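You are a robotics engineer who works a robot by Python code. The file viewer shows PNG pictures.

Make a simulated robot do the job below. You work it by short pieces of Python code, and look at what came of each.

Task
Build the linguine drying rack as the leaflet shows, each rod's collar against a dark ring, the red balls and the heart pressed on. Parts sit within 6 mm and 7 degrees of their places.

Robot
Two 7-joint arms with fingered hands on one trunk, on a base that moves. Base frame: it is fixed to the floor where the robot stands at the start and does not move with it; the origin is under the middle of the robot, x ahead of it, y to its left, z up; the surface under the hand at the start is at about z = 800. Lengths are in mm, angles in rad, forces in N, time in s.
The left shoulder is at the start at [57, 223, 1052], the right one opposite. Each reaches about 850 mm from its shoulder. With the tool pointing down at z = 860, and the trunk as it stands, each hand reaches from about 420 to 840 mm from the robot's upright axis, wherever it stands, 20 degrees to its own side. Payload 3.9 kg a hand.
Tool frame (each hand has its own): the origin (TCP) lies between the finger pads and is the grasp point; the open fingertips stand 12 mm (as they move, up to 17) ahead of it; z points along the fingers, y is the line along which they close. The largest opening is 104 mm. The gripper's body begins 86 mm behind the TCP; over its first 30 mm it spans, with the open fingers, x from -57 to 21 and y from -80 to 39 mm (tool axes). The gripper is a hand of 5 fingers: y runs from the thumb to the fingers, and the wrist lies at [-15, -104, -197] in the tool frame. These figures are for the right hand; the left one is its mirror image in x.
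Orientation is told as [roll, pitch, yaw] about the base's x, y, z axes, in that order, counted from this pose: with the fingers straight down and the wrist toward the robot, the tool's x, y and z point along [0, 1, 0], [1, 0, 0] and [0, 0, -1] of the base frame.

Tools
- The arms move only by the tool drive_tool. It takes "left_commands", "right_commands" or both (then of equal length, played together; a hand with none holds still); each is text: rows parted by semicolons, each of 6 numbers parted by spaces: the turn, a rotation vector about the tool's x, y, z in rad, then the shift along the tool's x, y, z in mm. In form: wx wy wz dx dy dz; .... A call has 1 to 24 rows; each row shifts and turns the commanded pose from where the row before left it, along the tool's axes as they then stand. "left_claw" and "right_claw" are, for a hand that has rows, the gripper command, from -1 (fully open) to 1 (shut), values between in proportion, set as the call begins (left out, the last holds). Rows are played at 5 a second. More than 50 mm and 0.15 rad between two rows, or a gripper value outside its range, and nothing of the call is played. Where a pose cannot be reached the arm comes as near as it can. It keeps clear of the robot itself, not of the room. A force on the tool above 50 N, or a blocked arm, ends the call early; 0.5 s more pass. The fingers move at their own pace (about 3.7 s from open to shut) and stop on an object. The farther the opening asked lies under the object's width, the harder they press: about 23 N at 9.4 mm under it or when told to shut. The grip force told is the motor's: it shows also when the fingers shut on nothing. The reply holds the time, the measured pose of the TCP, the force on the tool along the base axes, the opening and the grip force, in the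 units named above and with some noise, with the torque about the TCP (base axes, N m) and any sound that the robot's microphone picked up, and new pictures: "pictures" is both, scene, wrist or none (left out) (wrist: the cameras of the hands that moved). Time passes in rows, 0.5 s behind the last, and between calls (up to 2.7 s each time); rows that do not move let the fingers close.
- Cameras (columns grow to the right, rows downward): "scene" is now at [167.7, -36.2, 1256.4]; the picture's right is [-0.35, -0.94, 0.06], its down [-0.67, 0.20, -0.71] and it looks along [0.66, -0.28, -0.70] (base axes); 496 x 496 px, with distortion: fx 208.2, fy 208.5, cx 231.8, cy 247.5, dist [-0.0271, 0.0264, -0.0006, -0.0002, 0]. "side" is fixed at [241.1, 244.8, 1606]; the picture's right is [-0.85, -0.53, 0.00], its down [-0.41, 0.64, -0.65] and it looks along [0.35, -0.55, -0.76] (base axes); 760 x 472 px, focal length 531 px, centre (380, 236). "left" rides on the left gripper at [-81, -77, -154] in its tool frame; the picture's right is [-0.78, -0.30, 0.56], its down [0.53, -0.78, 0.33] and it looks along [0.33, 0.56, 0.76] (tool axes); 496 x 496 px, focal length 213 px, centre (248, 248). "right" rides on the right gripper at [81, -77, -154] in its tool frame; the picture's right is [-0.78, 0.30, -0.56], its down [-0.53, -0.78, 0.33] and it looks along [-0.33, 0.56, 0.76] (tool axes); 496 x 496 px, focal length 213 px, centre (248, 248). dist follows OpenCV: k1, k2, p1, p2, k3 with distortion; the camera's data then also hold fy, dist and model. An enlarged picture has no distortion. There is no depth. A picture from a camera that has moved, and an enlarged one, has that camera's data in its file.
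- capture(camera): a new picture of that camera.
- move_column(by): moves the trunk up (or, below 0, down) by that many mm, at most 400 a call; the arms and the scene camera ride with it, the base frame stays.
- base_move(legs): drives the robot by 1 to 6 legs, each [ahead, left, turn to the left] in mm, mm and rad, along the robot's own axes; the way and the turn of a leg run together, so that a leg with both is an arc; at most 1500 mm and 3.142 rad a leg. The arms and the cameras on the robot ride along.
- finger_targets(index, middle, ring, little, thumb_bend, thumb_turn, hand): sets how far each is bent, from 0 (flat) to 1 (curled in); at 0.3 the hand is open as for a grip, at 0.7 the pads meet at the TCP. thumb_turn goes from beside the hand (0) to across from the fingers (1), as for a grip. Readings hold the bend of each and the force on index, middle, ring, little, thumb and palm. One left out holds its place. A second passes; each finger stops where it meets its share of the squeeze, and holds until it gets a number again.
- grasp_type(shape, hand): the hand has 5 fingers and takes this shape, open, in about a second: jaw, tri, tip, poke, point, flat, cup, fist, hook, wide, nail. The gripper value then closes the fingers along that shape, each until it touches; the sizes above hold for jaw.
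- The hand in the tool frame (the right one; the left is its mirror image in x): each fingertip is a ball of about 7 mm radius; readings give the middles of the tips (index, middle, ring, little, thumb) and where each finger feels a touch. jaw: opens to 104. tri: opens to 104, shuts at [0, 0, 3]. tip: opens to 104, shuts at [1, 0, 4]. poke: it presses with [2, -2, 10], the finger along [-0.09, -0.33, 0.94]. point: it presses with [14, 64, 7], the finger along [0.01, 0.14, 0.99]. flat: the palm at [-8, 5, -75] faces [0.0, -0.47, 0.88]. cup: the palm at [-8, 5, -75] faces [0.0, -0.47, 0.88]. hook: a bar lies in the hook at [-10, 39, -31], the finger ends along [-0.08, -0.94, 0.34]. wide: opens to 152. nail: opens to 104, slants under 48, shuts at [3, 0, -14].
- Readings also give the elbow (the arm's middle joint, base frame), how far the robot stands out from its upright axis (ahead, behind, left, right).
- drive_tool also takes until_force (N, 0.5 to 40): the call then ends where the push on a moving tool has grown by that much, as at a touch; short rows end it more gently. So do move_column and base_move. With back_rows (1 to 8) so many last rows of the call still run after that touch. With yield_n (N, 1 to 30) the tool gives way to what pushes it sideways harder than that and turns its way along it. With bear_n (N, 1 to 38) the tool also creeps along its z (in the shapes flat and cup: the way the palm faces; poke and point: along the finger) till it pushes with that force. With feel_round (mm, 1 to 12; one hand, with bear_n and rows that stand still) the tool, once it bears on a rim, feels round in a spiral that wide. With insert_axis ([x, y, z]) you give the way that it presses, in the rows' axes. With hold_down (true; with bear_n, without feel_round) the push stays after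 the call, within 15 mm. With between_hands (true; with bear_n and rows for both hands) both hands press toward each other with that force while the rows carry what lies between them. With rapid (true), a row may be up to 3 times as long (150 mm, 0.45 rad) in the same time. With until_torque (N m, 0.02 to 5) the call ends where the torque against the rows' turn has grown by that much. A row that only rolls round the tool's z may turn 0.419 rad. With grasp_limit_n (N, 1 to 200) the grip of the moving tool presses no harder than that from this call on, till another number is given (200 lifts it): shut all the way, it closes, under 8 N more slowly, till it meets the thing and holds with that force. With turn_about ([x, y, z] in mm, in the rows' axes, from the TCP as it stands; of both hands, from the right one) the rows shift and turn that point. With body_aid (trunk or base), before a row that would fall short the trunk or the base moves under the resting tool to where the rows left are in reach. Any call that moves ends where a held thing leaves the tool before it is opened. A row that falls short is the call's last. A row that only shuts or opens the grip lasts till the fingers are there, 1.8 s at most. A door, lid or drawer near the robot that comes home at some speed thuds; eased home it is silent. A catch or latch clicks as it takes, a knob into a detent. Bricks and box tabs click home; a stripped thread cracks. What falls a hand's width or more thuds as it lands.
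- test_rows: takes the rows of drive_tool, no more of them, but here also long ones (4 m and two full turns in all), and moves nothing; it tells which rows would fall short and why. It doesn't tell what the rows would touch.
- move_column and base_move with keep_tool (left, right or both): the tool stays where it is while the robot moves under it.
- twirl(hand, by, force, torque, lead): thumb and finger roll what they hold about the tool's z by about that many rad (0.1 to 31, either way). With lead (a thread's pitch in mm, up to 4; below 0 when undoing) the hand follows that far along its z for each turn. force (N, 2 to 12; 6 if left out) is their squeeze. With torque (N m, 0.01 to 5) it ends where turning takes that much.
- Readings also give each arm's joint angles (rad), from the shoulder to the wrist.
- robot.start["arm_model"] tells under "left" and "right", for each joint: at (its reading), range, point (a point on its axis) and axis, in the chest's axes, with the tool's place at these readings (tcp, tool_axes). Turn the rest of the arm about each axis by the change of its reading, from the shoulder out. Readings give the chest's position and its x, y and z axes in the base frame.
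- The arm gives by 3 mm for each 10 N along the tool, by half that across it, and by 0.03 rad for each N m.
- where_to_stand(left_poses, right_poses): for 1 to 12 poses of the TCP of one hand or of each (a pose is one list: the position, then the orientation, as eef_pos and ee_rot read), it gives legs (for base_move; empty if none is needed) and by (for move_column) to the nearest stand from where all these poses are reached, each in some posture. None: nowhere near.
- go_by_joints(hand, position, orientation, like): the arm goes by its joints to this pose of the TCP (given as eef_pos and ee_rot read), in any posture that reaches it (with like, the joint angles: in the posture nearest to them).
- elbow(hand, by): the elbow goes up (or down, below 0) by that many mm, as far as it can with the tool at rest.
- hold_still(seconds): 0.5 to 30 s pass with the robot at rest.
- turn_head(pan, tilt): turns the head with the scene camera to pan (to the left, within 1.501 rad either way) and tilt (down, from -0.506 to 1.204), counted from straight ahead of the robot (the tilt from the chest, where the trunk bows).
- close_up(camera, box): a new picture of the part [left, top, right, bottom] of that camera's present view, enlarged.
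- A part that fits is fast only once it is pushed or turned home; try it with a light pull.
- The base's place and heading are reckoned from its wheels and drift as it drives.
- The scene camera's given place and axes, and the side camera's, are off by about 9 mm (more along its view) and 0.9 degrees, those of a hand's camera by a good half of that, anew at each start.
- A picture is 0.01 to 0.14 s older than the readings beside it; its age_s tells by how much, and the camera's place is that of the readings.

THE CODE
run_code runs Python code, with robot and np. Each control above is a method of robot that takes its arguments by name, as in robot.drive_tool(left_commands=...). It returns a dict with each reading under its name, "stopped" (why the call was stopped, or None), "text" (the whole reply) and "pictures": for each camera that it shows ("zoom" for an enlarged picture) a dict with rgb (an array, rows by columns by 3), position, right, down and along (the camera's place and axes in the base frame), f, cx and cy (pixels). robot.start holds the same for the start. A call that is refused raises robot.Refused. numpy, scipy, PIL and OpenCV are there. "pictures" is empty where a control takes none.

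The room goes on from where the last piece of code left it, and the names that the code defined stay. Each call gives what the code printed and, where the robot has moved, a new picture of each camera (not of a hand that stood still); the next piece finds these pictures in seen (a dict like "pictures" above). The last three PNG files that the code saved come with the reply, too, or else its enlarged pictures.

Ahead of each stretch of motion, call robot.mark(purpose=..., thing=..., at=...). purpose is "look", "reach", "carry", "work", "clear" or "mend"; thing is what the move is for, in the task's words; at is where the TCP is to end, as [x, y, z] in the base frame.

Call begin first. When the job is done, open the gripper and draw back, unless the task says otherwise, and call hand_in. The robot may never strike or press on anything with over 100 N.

Request:
begin()

```text
The code runs in /workdir/runs/start0.
clock: 0.0
left_eef_pos: [608.3, 90.9, 1042.4]
left_ee_rot: [0.001, 0.002, -0.001]
left_force: [0.5, 1.0, 0.4]
left_torque: [-0.01, -0.01, -0.01]
left_grip_width: 103.5
left_grip_force: 0.0
left_shape: jaw
left_bend: [0.3, 0.3, 0.3, 0.3, 0.3, 0.97]
left_finger forces: [0.0, 0.0, 0.0, 0.0, 0.0, 0.0]
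left_fingertips: [[-6.5, 57.5, 3.6], [11.0, 58.9, 4.4], [28.0, 60.1, 0.4], [42.9, 56.6, -18.8], [0.0, -59.1, 1.9]]
left_joint angles: [1.592, 0.197, -0.654, 1.459, 0.625, -1.974, 0.67]
left_elbow: [378.8, 272.2, 1020.6]
right_eef_pos: [402.6, -306.3, 1109.8]
right_ee_rot: [0.0, 0.001, 0.001]
right_force: [0.0, -0.5, 0.0]
right_torque: [-0.01, -0.02, 0.0]
right_grip_width: 103.9
right_grip_force: 0.1
right_shape: jaw
right_bend: [0.3, 0.3, 0.3, 0.3, 0.3, 0.97]
right_finger forces: [0.1, 0.0, 0.0, 0.1, 0.0, 0.0]
right_fingertips: [[5.9, 57.6, 2.8], [-11.4, 59.1, 4.9], [-28.2, 58.9, 0.0], [-42.7, 56.8, -19.6], [-0.4, -58.5, 2.2]]
right_joint angles: [1.862, 1.103, -0.714, 2.049, -1.607, 2.012, -2.302]
right_elbow: [214.4, -508.2, 1082.9]
trunk travel left (down, up): [-176.0, 216.0]
robot x, y, heading: [0.9, -0.2, -0.002]
stands out: [684.0, 423.0, 348.0, 590.0]
chest position: [20.4, -1.0, 1056.5]
chest axes: [[0.9859, 0.0002, -0.1676], [0.0, 1.0, 0.0013], [0.1676, -0.0013, 0.9859]]
head pan, tilt: [-0.358, 0.616]
at 0 s; pictures: scene, right, left, side
```

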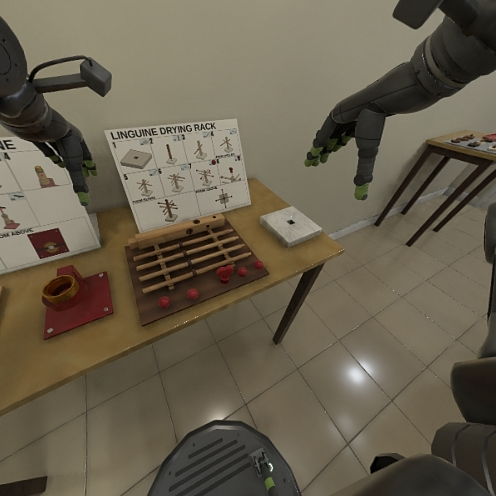

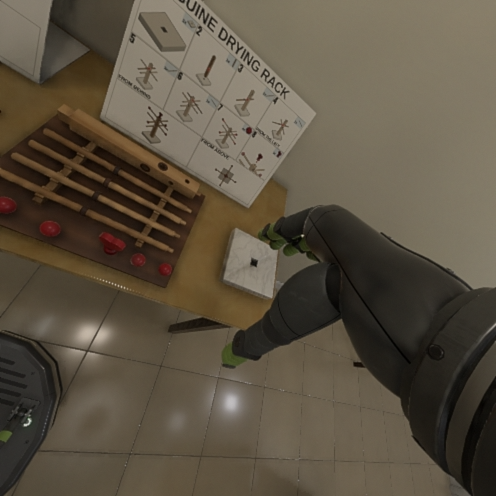

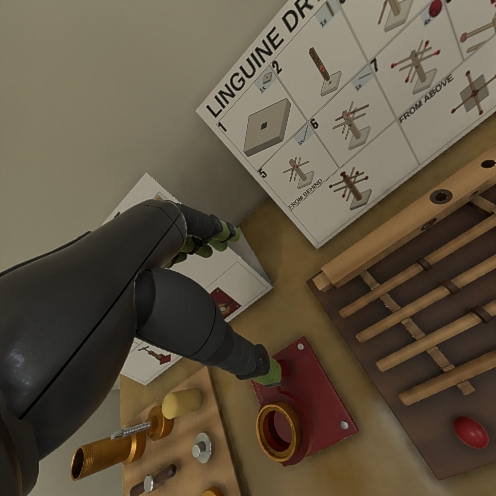

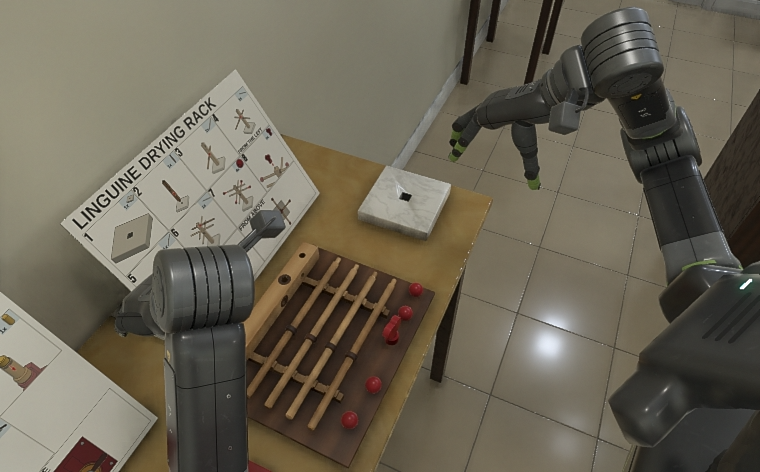

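```python
from PIL import Image
import os, json
print(robot.start.keys())
print(robot.start['pictures'].keys())
for k,v in robot.start['pictures'].items():
    print(k,{a:(b if a!='rgb' else b.shape) for a,b in v.items()})
print(json.dumps(robot.start['arm_model'],default=str))
def save(p,name):
    Image.fromarray(np.asarray(p['rgb']).astype(np.uint8)).save(name)
def zoom(cam,box,name):
    r=robot.close_up(camera=cam,box=box)
    p=r['pictures']['zoom']
    save(p,name)
    return p
z1=zoom('scene',[100,105,255,260],'z1.png')
z2=zoom('right',[95,0,320,225],'z2.png')
z3=zoom('left',[190,0,496,306],'z3.png')
print({a:(b if a!='rgb' else b.shape) for a,b in z1.items()})
```

```text
dict_keys(['stopped', 'text', 'clock', 'left_eef_pos', 'left_ee_rot', 'left_force', 'left_torque', 'left_grip_width', 'left_grip_force', 'left_shape', 'left_bend', 'left_finger forces', 'left_fingertips', 'left_joint angles', 'left_elbow', 'right_eef_pos', 'right_ee_rot', 'right_force', 'right_torque', 'right_grip_width', 'right_grip_force', 'right_shape', 'right_bend', 'right_finger forces', 'right_fingertips', 'right_joint angles', 'right_elbow', 'trunk travel left (down, up)', 'robot x, y, heading', 'stands out', 'chest position', 'chest axes', 'head pan, tilt', 'pictures', 'arm_model'])
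dict_keys(['scene', 'right', 'left', 'side'])
scene {'position': array([ 167.7,  -36.2, 1256.4]), 'right': array([-0.3455, -0.9367,  0.0575]), 'down': array([-0.6708,  0.2037, -0.7131]), 'along': array([ 0.6563, -0.2849, -0.6987]), 'f': 208.2, 'cx': 231.8, 'cy': 247.5, 'fy': 208.5, 'dist': array([-0.0271,  0.0264, -0.0006, -0.0002,  0.    ]), 'model': 'radial', 'age_s': 0.029, 'rgb': (496, 496, 3)}
right {'position': array([ 322.9, -224.4, 1261.4]), 'right': array([ 0.2965, -0.7759,  0.5569]), 'down': array([-0.7777, -0.5347, -0.3307]), 'along': array([ 0.5543, -0.335 , -0.7619]), 'f': 213.1, 'cx': 248.0, 'cy': 248.0, 'age_s': 0.044, 'rgb': (496, 496, 3)}
left {'position': array([ 531.8,    8.4, 1197.5]), 'right': array([-0.2948, -0.7759, -0.5578]), 'down': array([-0.7778,  0.5339, -0.3317]), 'along': array([ 0.5552,  0.3361, -0.7608]), 'f': 213.1, 'cx': 248.0, 'cy': 248.0, 'age_s': 0.039, 'rgb': (496, 496, 3)}
side {'position': array([ 241.1,  244.8, 1606. ]), 'right': array([-0.8465, -0.5324,  0.    ]), 'down': array([-0.405 ,  0.6439, -0.6491]), 'along': array([ 0.3456, -0.5495, -0.7607]), 'f': 530.7, 'cx': 380.0, 'cy': 236.0, 'age_s': 0.097, 'rgb': (472, 760, 3)}
{"left": {"at": [1.59261, 0.1967, -0.65485, 1.45857, 0.62518, -1.97327, 0.6709], "range": [[-1.15192, 2.96706], [-0.40143, 2.56563], [-2.56563, 2.56563], [0.03491, 2.51327], [-2.86234, 2.86234], [-2.00713, 2.00713], [-3.00197, 3.00197]], "point": [[37.8, 154.9, 0.2], [37.8, 224.4, 0.1], [134.1, 243.6, 2.3], [361.0, 276.5, 23.6], [400.5, 226.4, 99.1], [443.4, 109.1, 262.4], [483.5, 109.0, 224.7]], "axis": [[-0.0002, -1.0, 0.0013], [-0.0239, 0.0013, 0.9997], [-0.9805, -0.1952, -0.0232], [0.1693, -0.7787, -0.6042], [-0.209, 0.5707, -0.7941], [-0.4265, -0.7839, -0.4511], [-0.7278, 0.0013, 0.6858]], "slides": [false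, false, false, false, false, false, false], "tcp": [579.6, 93.8, 85.6], "tool_axes": [[0.0002, 1.0, -0.0017], [0.9857, 0.0001, 0.1685], [0.1685, -0.0017, -0.9857]]}, "right": {"at": [1.86244, 1.10252, -0.71419, 2.04919, -1.60727, 2.01202, -2.30261], "range": [[-1.15192, 2.96706], [-0.40143, 2.56563], [-2.56563, 2.56563], [0.03491, 2.51327], [-2.86234, 2.86234], [-2.00713, 2.00713], [-3.00197, 3.00197]], "point": [[37.7, -152.1, 0.6], [37.7, -221.7, 0.6], [80.1, -309.3, 13.6], [186.0, -508.0, 61.7], [206.8, -455.9, 143.0], [228.2, -317.3, 293.4], [268.2, -317.4, 255.7]], "axis": [[-0.0002, -1.0, 0.0013], [0.2894, -0.0013, -0.9572], [0.4319, -0.8923, 0.1318], [-0.8351, -0.3403, 0.4323], [0.1038, 0.6742, 0.7312], [-0.5094, 0.6675, -0.5431], [0.7281, -0.0021, -0.6855]], "slides": [false, false, false, false, false, false, false], "tcp": [364.4, -302.8, 116.6], "tool_axes": [[0.0009, 1.0, -0.0021], [0.9856, -0.0005, 0.169], [0.169, -0.0022, -0.9856]]}}
{'position': array([ 167.7,  -36.2, 1256.4]), 'right': array([-0.3455, -0.9367,  0.0575]), 'down': array([-0.6708,  0.2037, -0.7131]), 'along': array([ 0.6563, -0.2849, -0.6987]), 'f': 662.0, 'cx': 421.7, 'cy': 455.3, 'age_s': 0.029, 'rgb': (496, 496, 3)}
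at 0 s; pictures: z1.png, z2.png, z3.png
```

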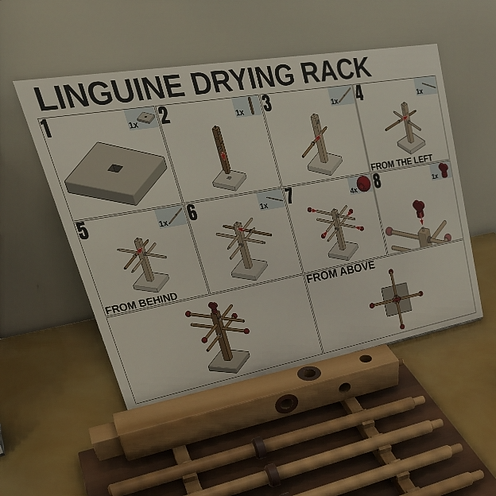

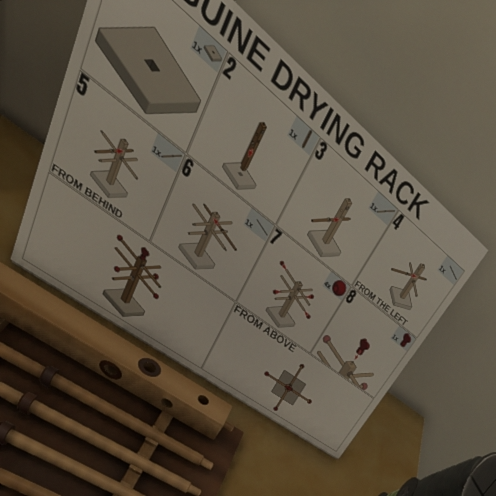

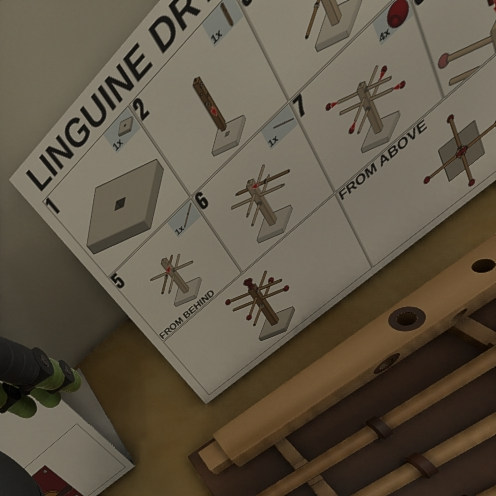

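```python
def zc(cam,cx,cy,s):
    r=robot.close_up(camera=cam,box=[int(cx-s/2),int(cy-s/2),int(cx+s/2),int(cy+s/2)])
    return r['pictures']['zoom']
def bright(a,g=1.5):
    return np.clip(np.asarray(a).astype(float)*g,0,255).astype(np.uint8)
def mosaic(ps,name,cols=2,g=1.5,scale=1):
    ims=[bright(p['rgb'] if isinstance(p,dict) else p,g) for p in ps]
    h=max(i.shape[0] for i in ims); w=max(i.shape[1] for i in ims)
    rows=(len(ims)+cols-1)//cols
    M=np.zeros((rows*h,cols*w,3),np.uint8)
    for k,i in enumerate(ims):
        M[(k//cols)*h:(k//cols)*h+i.shape[0],(k%cols)*w:(k%cols)*w+i.shape[1]]=i
    im=Image.fromarray(M)
    if scale!=1: im=im.resize((int(im.width*scale),int(im.height*scale)),Image.LANCZOS)
    im.save(name)
ps=[zc('left',320,65,84),zc('left',300,170,70),zc('left',352,120,70),zc('left',415,62,84)]
mosaic(ps,'a.png')
ps=[zc('left',352,188,60),zc('left',468,92,56),zc('left',466,32,60),zc('right',250,162,50)]
mosaic(ps,'b.png')
ps=[zc('right',207,66,56),zc('right',245,98,50),zc('right',282,126,50),zc('right',155,122,50)]
mosaic(ps,'c.png')
```

```text
at 0 s; pictures: a.png, b.png, c.png
```

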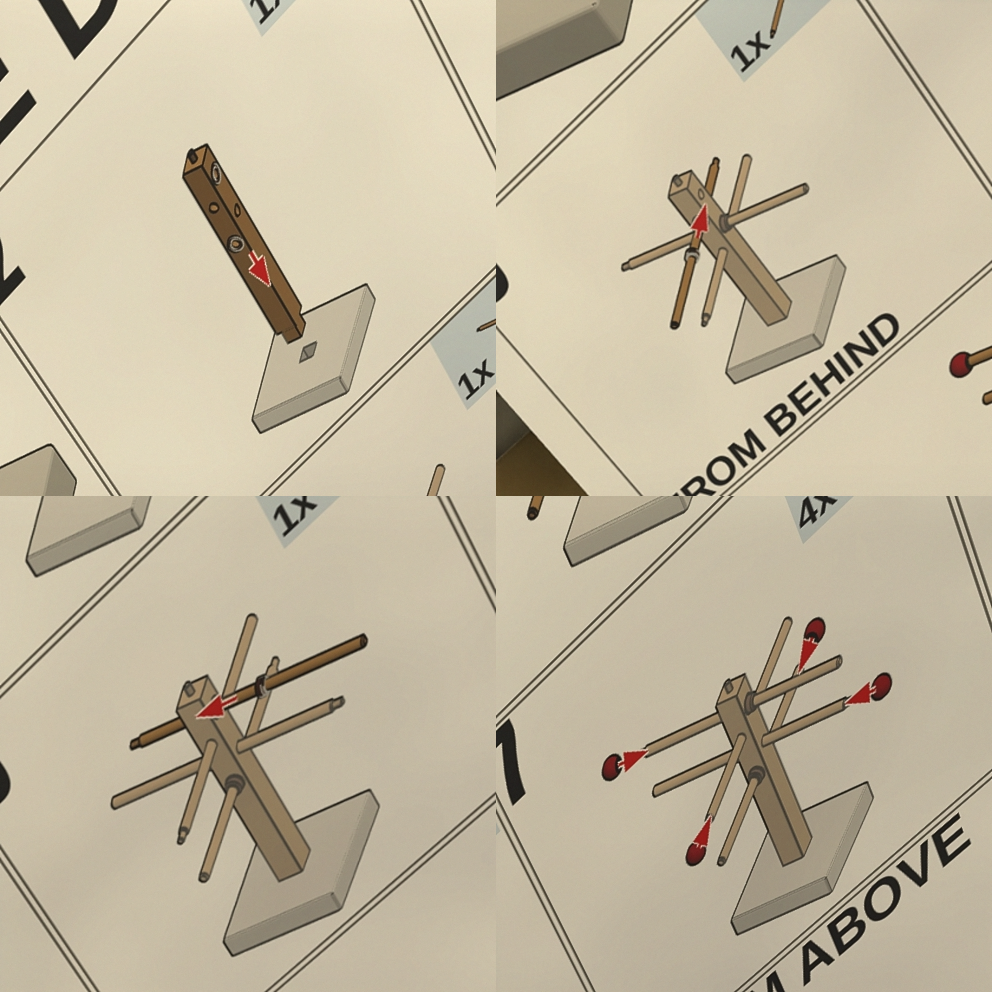

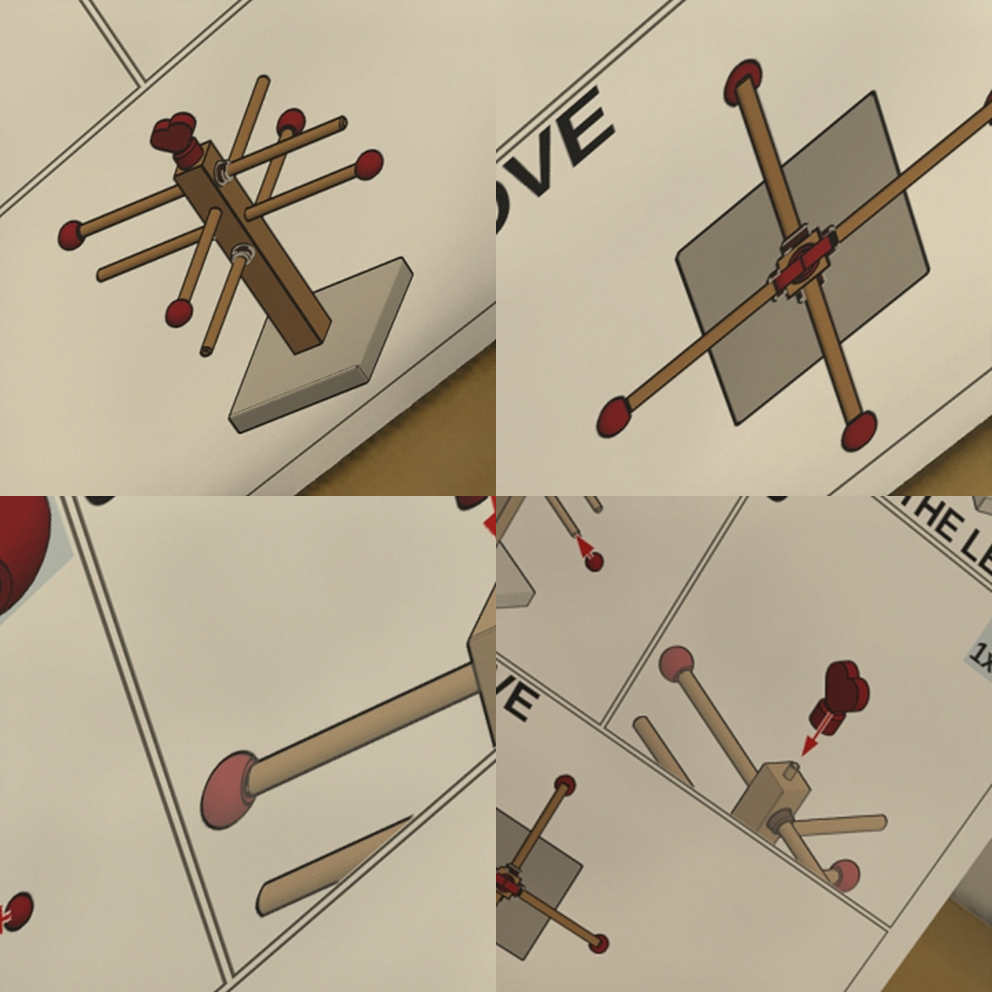

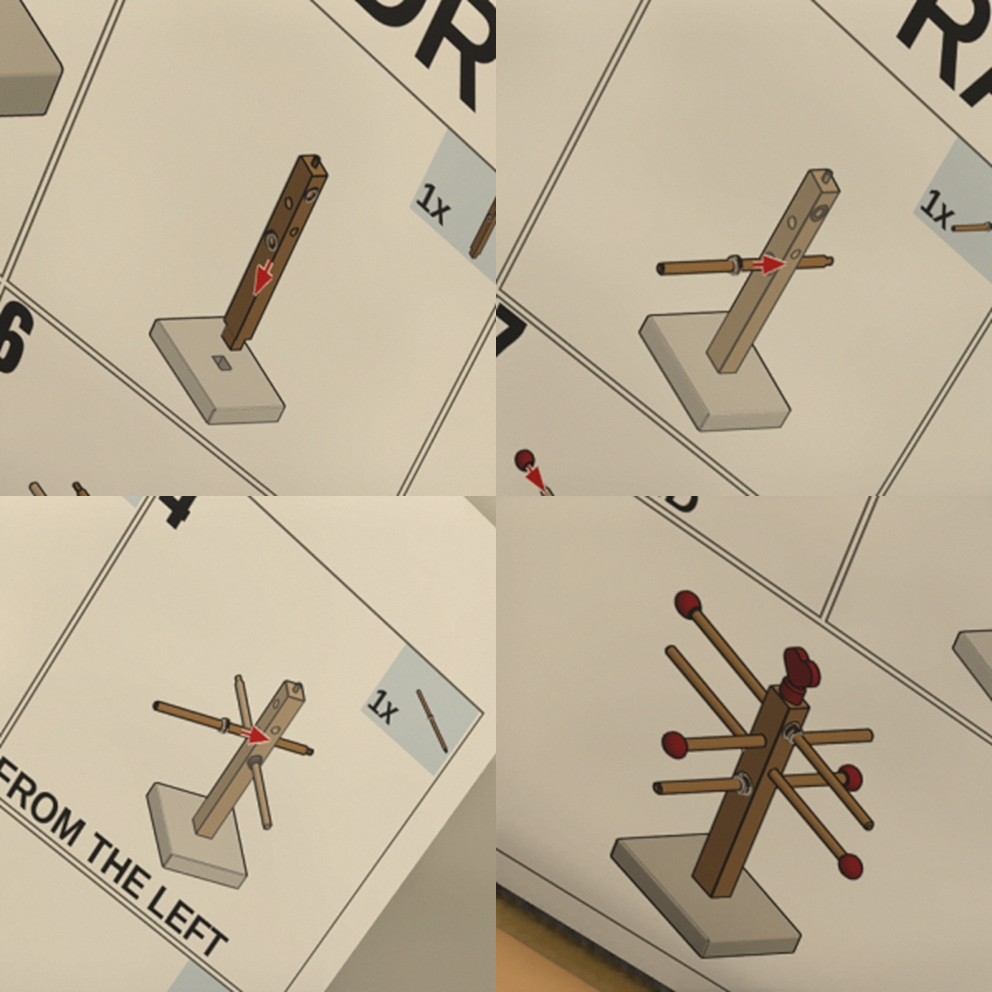

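```python
s1=zc('side',340,355,240); s2=zc('side',405,203,110); s3=zc('scene',197,268,150); s4=zc('scene',291,226,80)
mosaic([s1,s2,s3,s4],'a.png',g=1.2)
r1=zc('right',135,250,84); r2=zc('right',165,190,84); r3=zc('right',252,262,84); r4=zc('right',42,200,84)
mosaic([r1,r2,r3,r4],'b.png',g=1.4)
l1=zc('left',345,290,84); l2=zc('left',450,205,90); l3=zc('left',454,420,84); l4=zc('left',395,365,100)
mosaic([l1,l2,l3,l4],'c.png',g=1.5)
```

```text
Traceback (most recent call last):
  File "code3", line 2, in <module>
    s1=zc('side',340,355,240); s2=zc('side',405,203,110); s3=zc('scene',197,268,150); s4=zc('scene',291,226,80)
  File "code2", line 3, in zc
    r=robot.close_up(camera=cam,box=[int(cx-s/2),int(cy-s/2),int(cx+s/2),int(cy+s/2)])
Refused: 475 is not a number from 0 to 472
at 0 s; pictures: none, as the robot has not moved
```

```python
def zc(cam,cx,cy,s):
    W,H=(760,472) if cam=='side' else (496,496)
    s=int(s)
    l=int(np.clip(round(cx-s/2),0,W-s)); t=int(np.clip(round(cy-s/2),0,H-s))
    r=robot.close_up(camera=cam,box=[l,t,l+s,t+s])
    return r['pictures']['zoom']
s1=zc('side',340,355,240); s2=zc('side',405,203,110); s3=zc('scene',197,268,150); s4=zc('scene',291,226,80)
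mosaic([s1,s2,s3,s4],'a.png',g=1.2)
r1=zc('right',135,250,84); r2=zc('right',165,190,84); r3=zc('right',252,262,84); r4=zc('right',42,200,84)
mosaic([r1,r2,r3,r4],'b.png',g=1.4)
l1=zc('left',345,290,84); l2=zc('left',450,205,90); l3=zc('left',454,420,84); l4=zc('left',395,365,100)
mosaic([l1,l2,l3,l4],'c.png',g=1.5)
for p in (s1,s2,s3): print(p['rgb'].shape,p['f'],p['cx'],p['cy'])
```

```text
(472, 760, 3) 1043.7 458.7 7.9
(472, 760, 3) 2277.2 272.7 377.6
(496, 496, 3) 684.1 363.1 179.9
at 0 s; pictures: a.png, b.png, c.png
```

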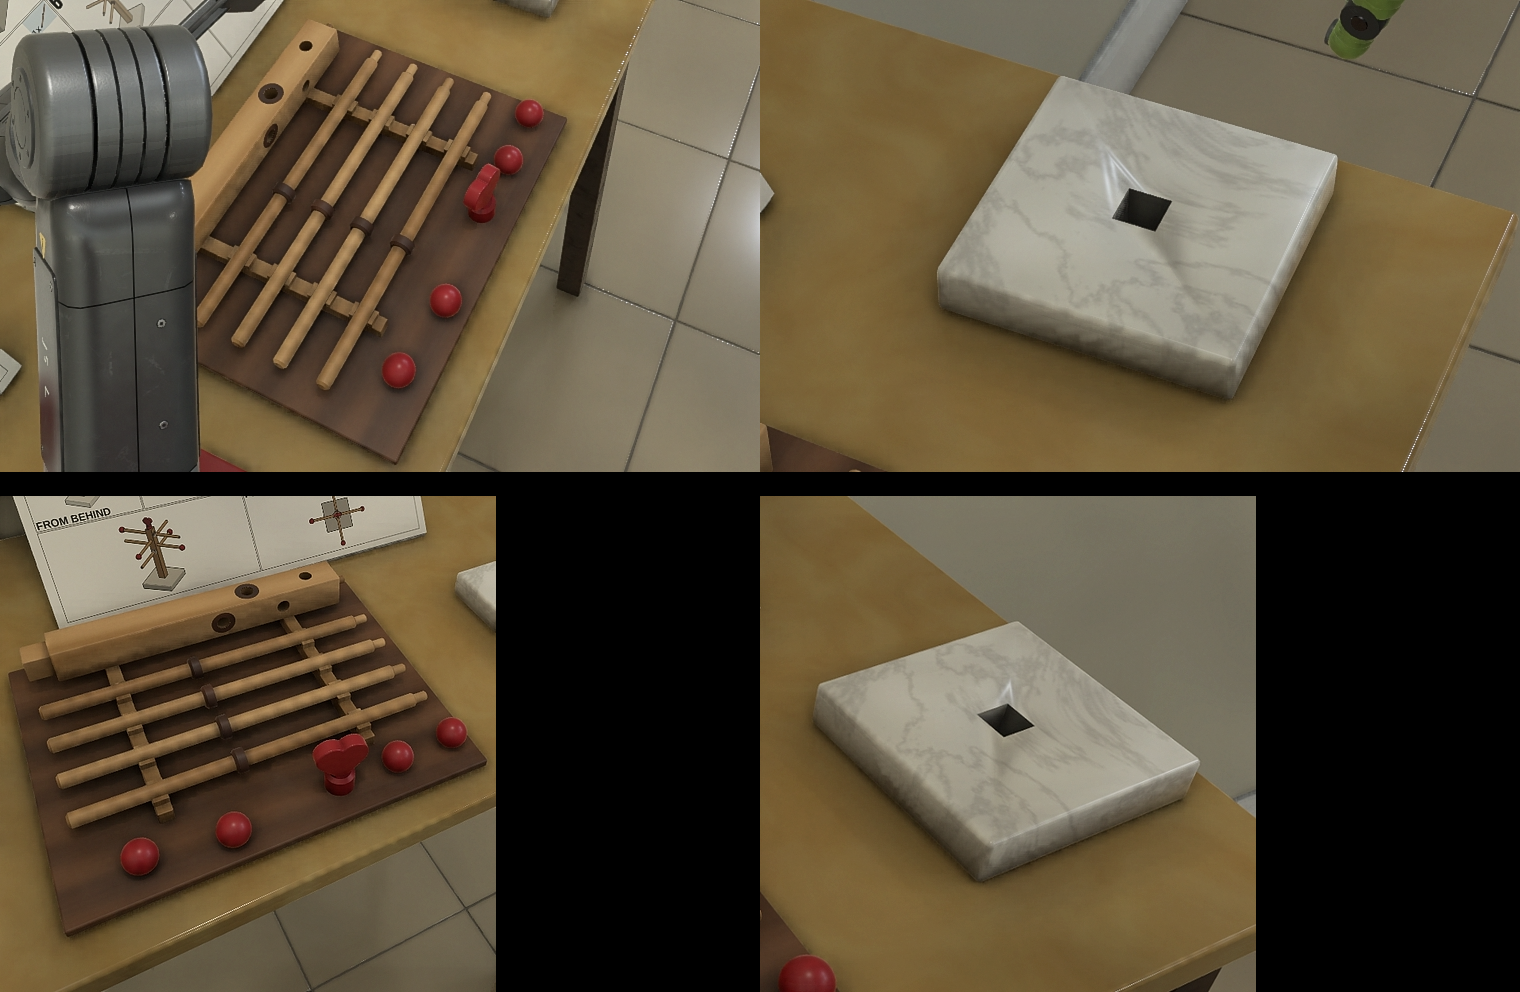

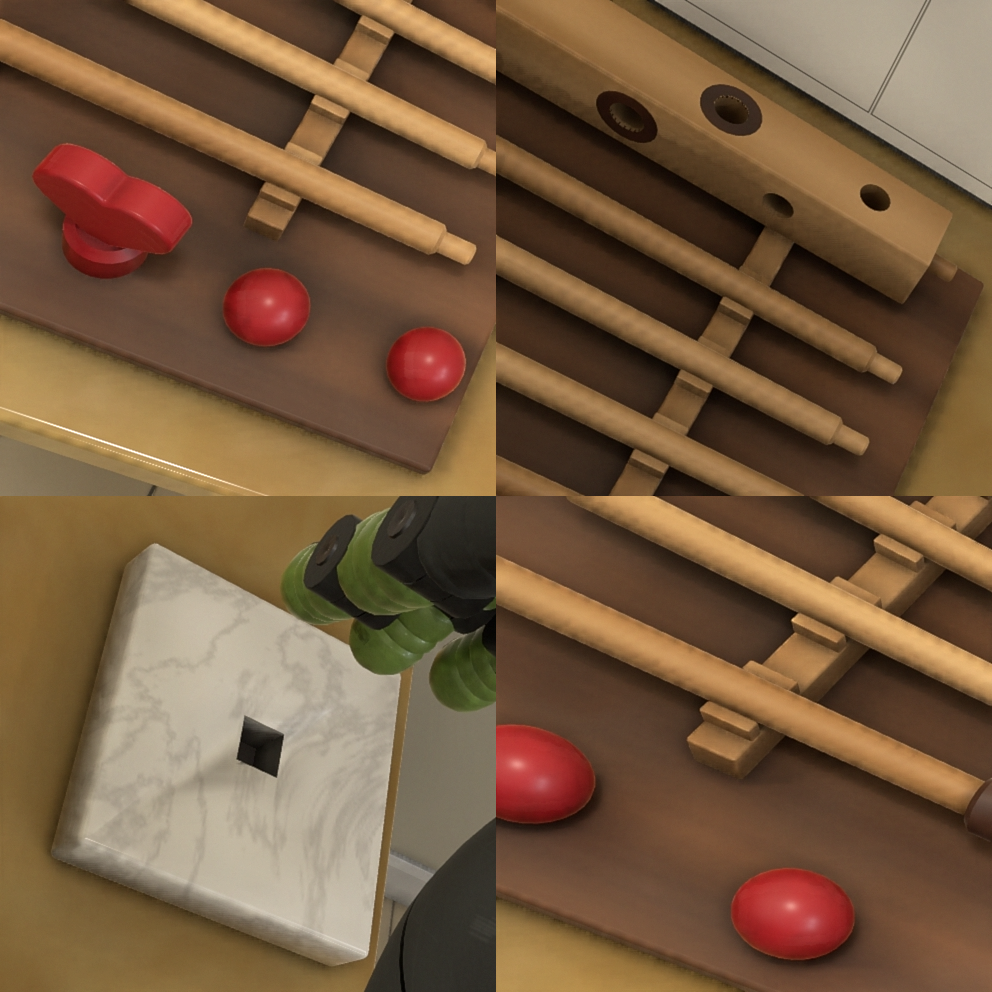

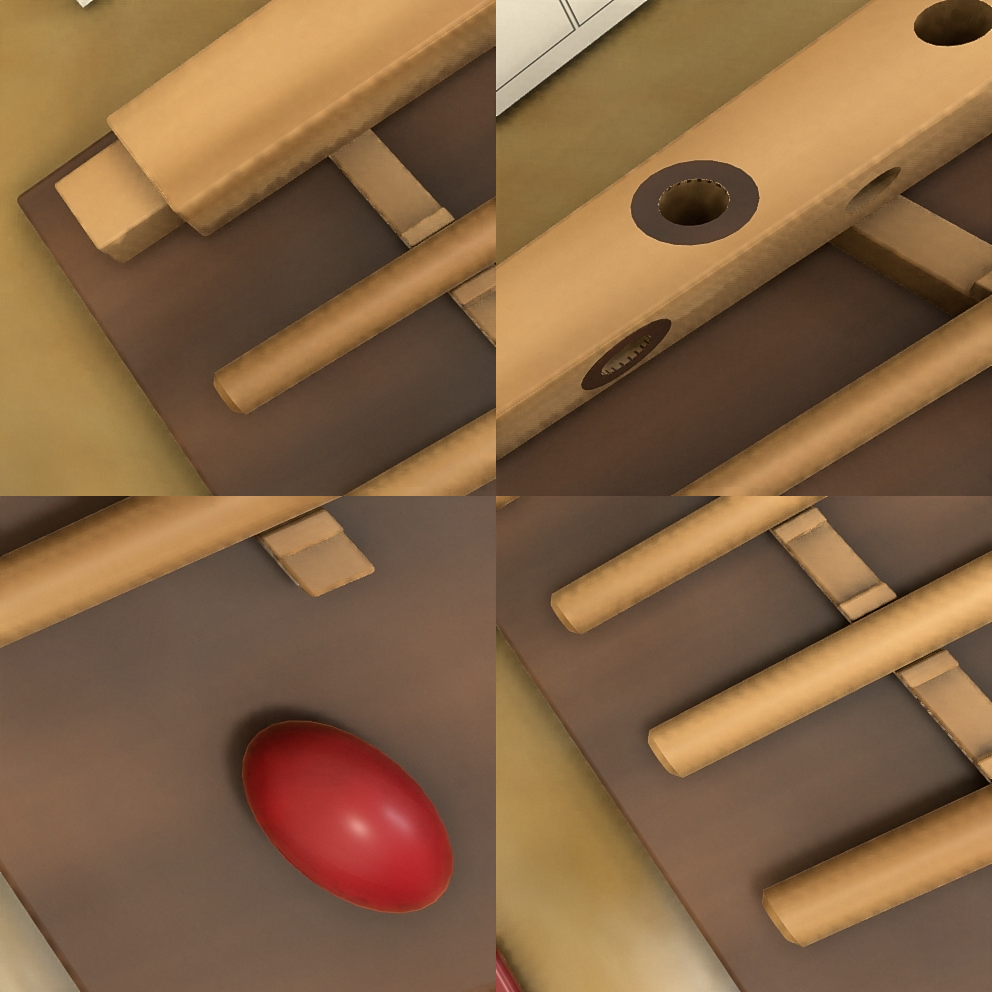

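```python
import cv2
from scipy.spatial.transform import Rotation as Rot
from scipy.optimize import least_squares
np.set_printoptions(precision=3,suppress=True,linewidth=160)
def camR(p):
    M=np.stack([p['right'],p['down'],p['along']],1).astype(float)
    U,_,Vt=np.linalg.svd(M); return U@Vt
def ray(p,u,v):
    fy=p.get('fy',p['f'])
    if 'dist' in p:
        K=np.array([[p['f'],0,p['cx']],[0,fy,p['cy']],[0,0,1]])
        x,y=cv2.undistortPoints(np.array([[[u,v]]],float),K,np.array(p['dist']))[0,0]
    else: x,y=(u-p['cx'])/p['f'],(v-p['cy'])/fy
    d=camR(p)@np.array([x,y,1.]); return np.array(p['position'],float),d/np.linalg.norm(d)
def proj(p,X):
    X=np.asarray(X,float)
    c=(X-np.array(p['position']))@camR(p)
    x=c[...,0]/c[...,2]; y=c[...,1]/c[...,2]
    if 'dist' in p:
        k1,k2,p1,p2,k3=p['dist']; r2=x*x+y*y; s=1+k1*r2+k2*r2*r2
        x,y=x*s+2*p1*x*y+p2*(r2+2*x*x), y*s+p1*(r2+2*y*y)+2*p2*x*y
    return np.stack([p['cx']+p['f']*x,p['cy']+p.get('fy',p['f'])*y],-1)
def tri(rays):
    A=np.zeros((3,3));b=np.zeros(3)
    for o,d in rays:
        M=np.eye(3)-np.outer(d,d);A+=M;b+=M@o
    X=np.linalg.solve(A,b)
    return X,np.array([np.linalg.norm(np.cross(X-o,d)) for o,d in rays])
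def onz(p,u,v,z):
    o,d=ray(p,u,v); return o+d*(z-o[2])/d[2]
pts={
'ball1':[(s1,399,370),(s3,140,856-496),(l3,348,817-496)],
'ball2':[(s1,446,300),(s3,234,830-496),(r4,793-496,913-496)],
'ball3':[(s1,509,159),(s3,397,756-496),(r1,267,307)],
'ball4':[(s1,530,113),(s3,451,732-496),(r1,426,364)],
'ring2':[(s1,271,93),(s3,246,591-496),(r2,731-496,110),(l2,695-496,202)],
'ring1':[(s1,270,135),(s3,223,622-496),(r2,627-496,116),(l2,626-496,355)],
'hole4':[(s1,305,46),(s3,305,576-496),(r2,875-496,197),(l2,953-496,22)],
'hole3':[(s1,305,85),(s3,283,605-496),(r2,778-496,205),(l2,874-496,190)],
'bh_nl':[(s2,1159-760,232),(s3,1004-760,737-496),(r3,237,760-496)],
'bh_nr':[(s2,1171-760,201),(s3,1034-760,726-496),(r3,277,777-496)],
'bh_fr':[(s2,1127-760,188),(s3,1007-760,703-496),(r3,283,735-496)],
'bh_fl':[(s2,1112-760,218),(s3,977-760,713-496),(r3,245,715-496)],
'tray_nr':[(s1,566,118),(s3,486,762-496),(r1,429,470)],
'tray_nl':[(s1,396,462),(s3,67,933-496)],
'rod1tip':[(s1,487,94),(s3,425,695-496),(r1,472,254)],
'rod1end':[(s1,324,387),(s3,69,821-496),(l4,782-496,918-496)],
'rod2end':[(s1,280,364),(s3,57,781-496),(l4,665-496,755-496)],
'rod3end':[(s1,238,343),(s3,49,746-496),(l4,566-496,615-496)],
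'rod4end':[(s3,41,713-496),(l1,229,393)],
'rod4tip':[(s1,379,51),(s3,366,619-496),(r2,898-496,375)],
'col1':[(s1,402,243),(s3,240,759-496)],
'col4':[(s1,285,191),(s3,197,667-496)],
}
X0={}
for k,v in pts.items():
    X,e=tri([ray(*a) for a in v]); X0[k]=X; print(k,X,e)
```

```text
ball1 [440.106   5.443 834.143] [7.577 7.883 3.128]
ball2 [450.385 -65.848 812.495] [6.581 7.158 2.908]
ball3 [ 473.193 -206.112  818.799] [7.522 7.594 4.323]
ball4 [ 481.112 -258.085  821.693] [8.152 7.639 4.741]
ring2 [ 672.718 -133.305  854.738] [6.869 7.717 6.078 3.805]
ring1 [ 653.971 -105.44   838.141] [6.88  7.905 6.163 4.484]
hole4 [ 678.543 -191.967  856.661] [7.987 7.193 6.109 3.924]
hole3 [ 659.241 -164.377  841.258] [7.674 7.793 6.534 4.376]
bh_nl [ 368.98  -147.659 1154.288] [ 72.528 125.13  116.502]
bh_nr [ 372.36  -156.329 1152.396] [ 72.042 123.837 112.395]
bh_fr [ 380.94  -152.627 1153.677] [ 75.049 124.275 115.347]
bh_fl [ 378.278 -144.259 1154.905] [ 75.775 125.751 119.442]
tray_nr [ 453.691 -279.399  807.439] [7.46  6.928 4.195]
tray_nl [415.954  57.587 801.657] [6.267 6.267]
rod1tip [ 522.686 -251.497  827.522] [7.64  7.305 4.55 ]
rod1end [479.762  47.463 838.129] [6.952 7.989 2.766]
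rod2end [517.361  52.181 839.154] [6.158 6.855 2.598]
rod3end [555.251  56.368 837.046] [5.675 6.606 2.516]
rod4end [590.108  56.907 843.912] [2.864 2.864]
rod4tip [ 634.829 -238.84   827.185] [6.389 6.744 4.545]
col1 [500.208 -80.045 834.801] [5.883 5.883]
col4 [611.124 -67.561 834.83 ] [5.791 5.791]
at 0 s; pictures: none, as the robot has not moved
```

```python
from scipy import ndimage as ndi
CAM={k:v for k,v in robot.start['pictures'].items()}
def cap(cam):
    r=robot.capture(camera=cam); p=r['pictures'][cam]; p['cam']=cam; CAM[cam]=p; return p
def zat(cam,X,s=None):
    p=CAM[cam]; u,v=proj(p,X)
    if s is None: s=80 if cam=='side' else 82
    q=zc(cam,u,v,s); q['cam']=cam; return q
def redness(rgb):
    a=np.asarray(rgb).astype(float)+4
    return (a[...,0]-a[...,1])/(a[...,0]+a[...,1])
def fit_ball(q,uv,thr=0.42,dbg=None):
    R=ndi.gaussian_filter(redness(q['rgb']),0.8)
    m=ndi.binary_fill_holes(R>thr); m=ndi.binary_opening(m,iterations=3)
    L,n=ndi.label(m); cs=np.array(ndi.center_of_mass(m,L,range(1,n+1)))[:,::-1]
    ar=ndi.sum(m,L,range(1,n+1))
    d=np.linalg.norm(cs-uv,axis=1)+1e4*(ar<300); k=np.argmin(d)
    c=max(cv2.findContours((L==k+1).astype(np.uint8),cv2.RETR_EXTERNAL,cv2.CHAIN_APPROX_NONE)[0],key=len)[:,0,:].astype(float)
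    dirs=c-cs[k]; dirs/=np.linalg.norm(dirs,axis=1)[:,None]; c=c+0.5*dirs
    D=np.c_[(c[:,0]+.5-q['cx'])/q['f'],(c[:,1]+.5-q['cy'])/q['f'],np.ones(len(c))]; D/=np.linalg.norm(D,axis=1)[:,None]
    w=np.ones(len(D),bool)
    for it in range(8):
        n_=np.linalg.lstsq(D[w],np.ones(w.sum()),rcond=None)[0]; ax=n_/np.linalg.norm(n_); ang=np.arccos(1/np.linalg.norm(n_))
        e=np.arccos(np.clip(D@ax,-1,1))-ang; w=np.abs(e)<max(2*np.median(np.abs(e))*1.48,0.4/q['f'])
    return ax,ang,c,w,np.std(e[w])*q['f']
OBS=[] # dict(cam,pos,R,name,d(cam frame),ang,sig)
def addobs(q,name,u=None,v=None,d=None,ang=None,sig=1.5,tag=0):
    if d is None:
        d=np.array([(u-q['cx'])/q['f'],(v-q['cy'])/q['f'],1.]); d/=np.linalg.norm(d)
    OBS.append(dict(cam=q['cam'],pos=np.array(q['position'],float),R=camR(q),name=name,d=d,ang=ang,sig=sig/q['f'],tag=tag))
ims=[]
for cam in ['scene','side','right','left']:
    for b in ['ball1','ball2','ball3','ball4']:
        u,v=proj(CAM[cam],X0[b])
        if not(10<u<(750 if cam=='side' else 486) and 10<v<465): continue
        q=zat(cam,X0[b],60)
        ax,ang,c,w,sd=fit_ball(q,proj(q,X0[b]))
        print(cam,b,round(np.sin(ang)*np.linalg.norm(X0[b]-q['position']),2),w.mean().round(2),sd.round(2),q['f'])
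        addobs(q,b,d=ax,ang=ang,sig=0.7)
        im=np.ascontiguousarray(q['rgb']).copy()
        for (x,y),ww in zip(c,w): im[int(np.clip(round(y),0,im.shape[0]-1)),int(np.clip(round(x),0,im.shape[1]-1))]=(0,255,0) if ww else (0,0,255)
        cx,cy=c.mean(0).astype(int); im=np.pad(im,((120,120),(120,120),(0,0)))[cy:cy+240,cx:cx+240]
        ims.append(im)
mosaic(ims,'a.png',cols=4,g=1.2)
```

```text
scene ball1 12.17 0.96 0.37 1702.1
scene ball2 12.76 0.99 0.38 1709.1
scene ball3 12.5 0.99 0.44 1716.3
scene ball4 12.31 0.99 0.45 1716.3
side ball1 12.42 0.94 0.34 4174.8
side ball2 12.76 0.91 0.41 4174.8
side ball3 23.06 1.0 42.75 4174.8
side ball4 12.41 0.97 0.69 4174.8
right ball2 12.8 0.86 0.27 1761.3
right ball3 12.57 0.99 0.29 1761.3
right ball4 12.41 0.98 0.41 1761.3
left ball1 12.6 0.91 0.36 1761.3
at 0 s; pictures: a.png
```

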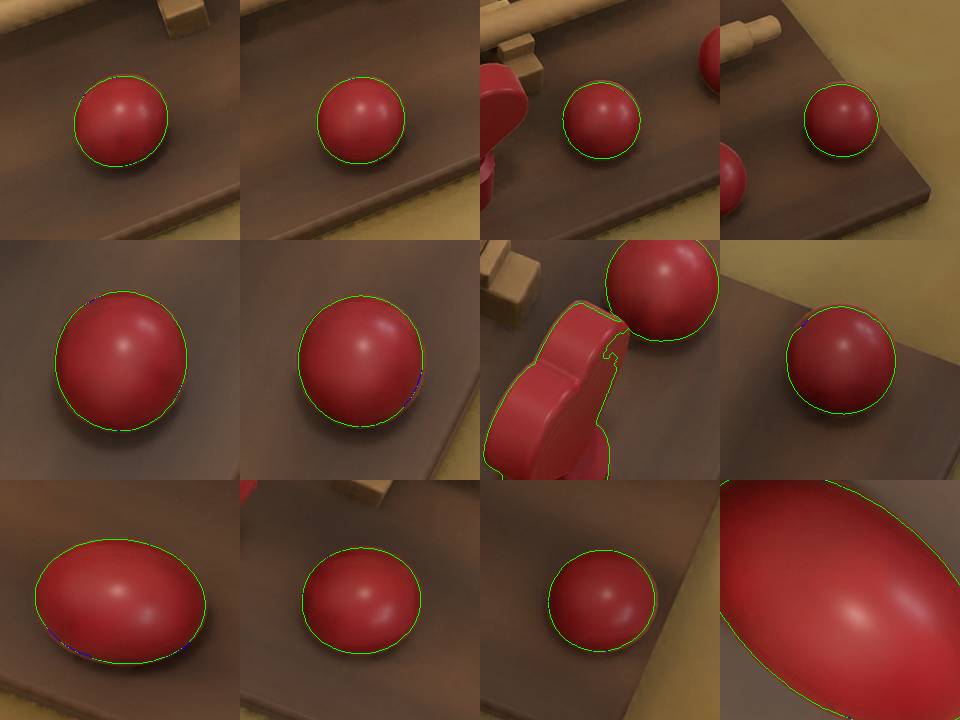

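```python
OBS=[o for o in OBS if not(o['cam']=='side' and o['name']=='ball3')]
for p,c in [(s1,'side'),(s2,'side'),(s3,'scene'),(s4,'scene'),(r1,'right'),(r2,'right'),(r3,'right'),(r4,'right'),(l1,'left'),(l2,'left'),(l3,'left'),(l4,'left'),(z1,'scene'),(z2,'right'),(z3,'left')]: p['cam']=c
for k in ['bh_nl','bh_nr','bh_fr','bh_fl']:
    pts[k][1]=(s4,)+pts[k][1][1:]
pts['lf_tr']=[(z1,437,44),(z2,488,250)]
pts['lf_br']=[(z1,483,318),(z2,339,458)]
pts['lf_tl']=[(z1,13,81),(z3,10,181)]
for k,v in pts.items():
    if k.startswith('ball') or k.startswith('col') or k.startswith('rod'): continue
    for (q,u,vv) in v: addobs(q,k,u,vv,sig=1.5,tag=1)
    X0[k]=tri([ray(*a) for a in v])[0]
CN=['scene','side','right','left']
DEL={c:np.zeros(6) for c in CN}
PRI={'scene':(6,0.6),'side':(6,0.6),'right':(3.5,0.35),'left':(3.5,0.35)}
def corr(cam,pos,R,D=None):
    d=(D or DEL)[cam]; return pos+R@d[:3], R@Rot.from_rotvec(d[3:]/1000).as_matrix()
def BA(extra=None,verbose=True):
    names=sorted({o['name'] for o in OBS}); idx={n:i for i,n in enumerate(names)}
    x0=np.r_[np.concatenate([DEL[c] for c in CN]),13.,np.concatenate([X0[n] for n in names])]
    def unpack(x): return {c:x[6*i:6*i+6] for i,c in enumerate(CN)},x[24],{n:x[25+3*i:28+3*i] for n,i in idx.items()}
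    def res(x,show=False):
        D,rb,P=unpack(x); r=[]
        for o in OBS:
            pos,R=corr(o['cam'],o['pos'],o['R'],D); c=(P[o['name']]-pos)@R; L=np.linalg.norm(c)
            e=(c[:2]/c[2]-o['d'][:2]/o['d'][2]); s=np.hypot(o['sig'],0.0006 if o['cam'] in('left','right','scene') else 0.0002)
            r+=list(e/s)
            if o['ang'] is not None: r.append((np.sin(o['ang'])*L-rb)/0.2)
            if show and np.linalg.norm(e/s)>2: print('  ',o['cam'],o['name'],(e/s).round(1),(e*L).round(1))
        for c in CN:
            r+=list(D[c][:3]/(PRI[c][0]*np.array([1,1,1.6])))+list(D[c][3:]/1000/np.radians(PRI[c][1]))
        if extra: r+=list(extra(P,D))
        return np.array(r)
    s=least_squares(res,x0,loss='soft_l1',f_scale=2)
    D,rb,P=unpack(s.x); DEL.update(D); X0.update(P)
    if verbose:
        res(s.x,True); print('cost',s.cost,'rb',rb)
        for c in CN: print(c,D[c])
    return s
def extra(P,D):
    r=[]
    for b in ['ball2','ball3','ball4']: r.append((P[b][2]-P['ball1'][2])/0.3)
    r.append((P['ring2'][2]-P['hole4'][2])/0.3); r.append((P['ring1'][2]-P['hole3'][2])/0.3)
    for b in ['bh_nr','bh_fr','bh_fl']: r.append((P[b][2]-P['bh_nl'][2])/0.3)
    for n in P:
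        if n.startswith('floor'): r.append(P[n][2]/1.)
    return r
s=BA(extra)
for k in sorted({o['name'] for o in OBS}): print(k,X0[k])
def cc(p):
    q=dict(p); pos,R=corr(p['cam'],np.array(p['position'],float),camR(p)); q['position']=pos; q['right'],q['down'],q['along']=R.T; return q
for c in CN: CAM[c]['cam']=c
# ortho views of the floor for matching tile corners
def ortho(p,z,xr,yr,res):
    xs=np.arange(xr[1],xr[0],-res); ys=np.arange(yr[1],yr[0],-res)
    G=np.stack([np.repeat(xs[:,None],len(ys),1),np.repeat(ys[None],len(xs),0),np.full((len(xs),len(ys)),z)],-1)
    q=cc(p); uv=proj(q,G)-0.5
    bad=((G-q['position'])@q['along'])<=1; uv[bad]=-100
    return cv2.remap(np.asarray(p['rgb']).astype(np.uint8),uv[...,0].astype(np.float32),uv[...,1].astype(np.float32),cv2.INTER_CUBIC)
mosaic([ortho(CAM[c],0,(-200,1400),(-1600,400),4) for c in ['scene','side','right']],'a.png',cols=3)
mosaic([ortho(CAM[c],800,(300,900),(-550,150),1.2) for c in CN],'b.png',cols=2,g=1.2)
```

```text
cost 10.943316176002792 rb 12.458031911126692
scene [-1.801  1.147 -6.915 -7.896  4.013  8.888]
side [ 1.258 -1.19   2.625  6.74   1.983 -3.469]
right [  0.025  -1.723 -11.091   3.846  -4.831   2.977]
left [ 3.475 -0.931  7.051  1.086  0.593 -5.891]
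ball1 [442.31    3.013 828.328]
ball2 [442.616 -63.12  828.29 ]
ball3 [ 466.891 -202.376  828.334]
ball4 [ 475.932 -254.888  828.34 ]
bh_fl [ 614.079 -424.419  839.267]
bh_fr [ 617.548 -445.741  839.226]
bh_nl [ 591.32  -428.016  839.253]
bh_nr [ 595.908 -449.374  839.23 ]
hole3 [ 656.423 -162.174  846.094]
hole4 [ 676.034 -189.606  861.444]
lf_br [ 780.759 -372.768  810.141]
lf_tl [ 859.266   61.278 1072.36 ]
lf_tr [ 919.415 -347.451 1072.938]
ring1 [ 649.585 -103.201  846.083]
ring2 [ 668.857 -131.036  861.471]
tray_nl [408.975  56.145 815.787]
tray_nr [ 447.948 -275.496  816.041]
at 0 s; pictures: a.png, b.png
```

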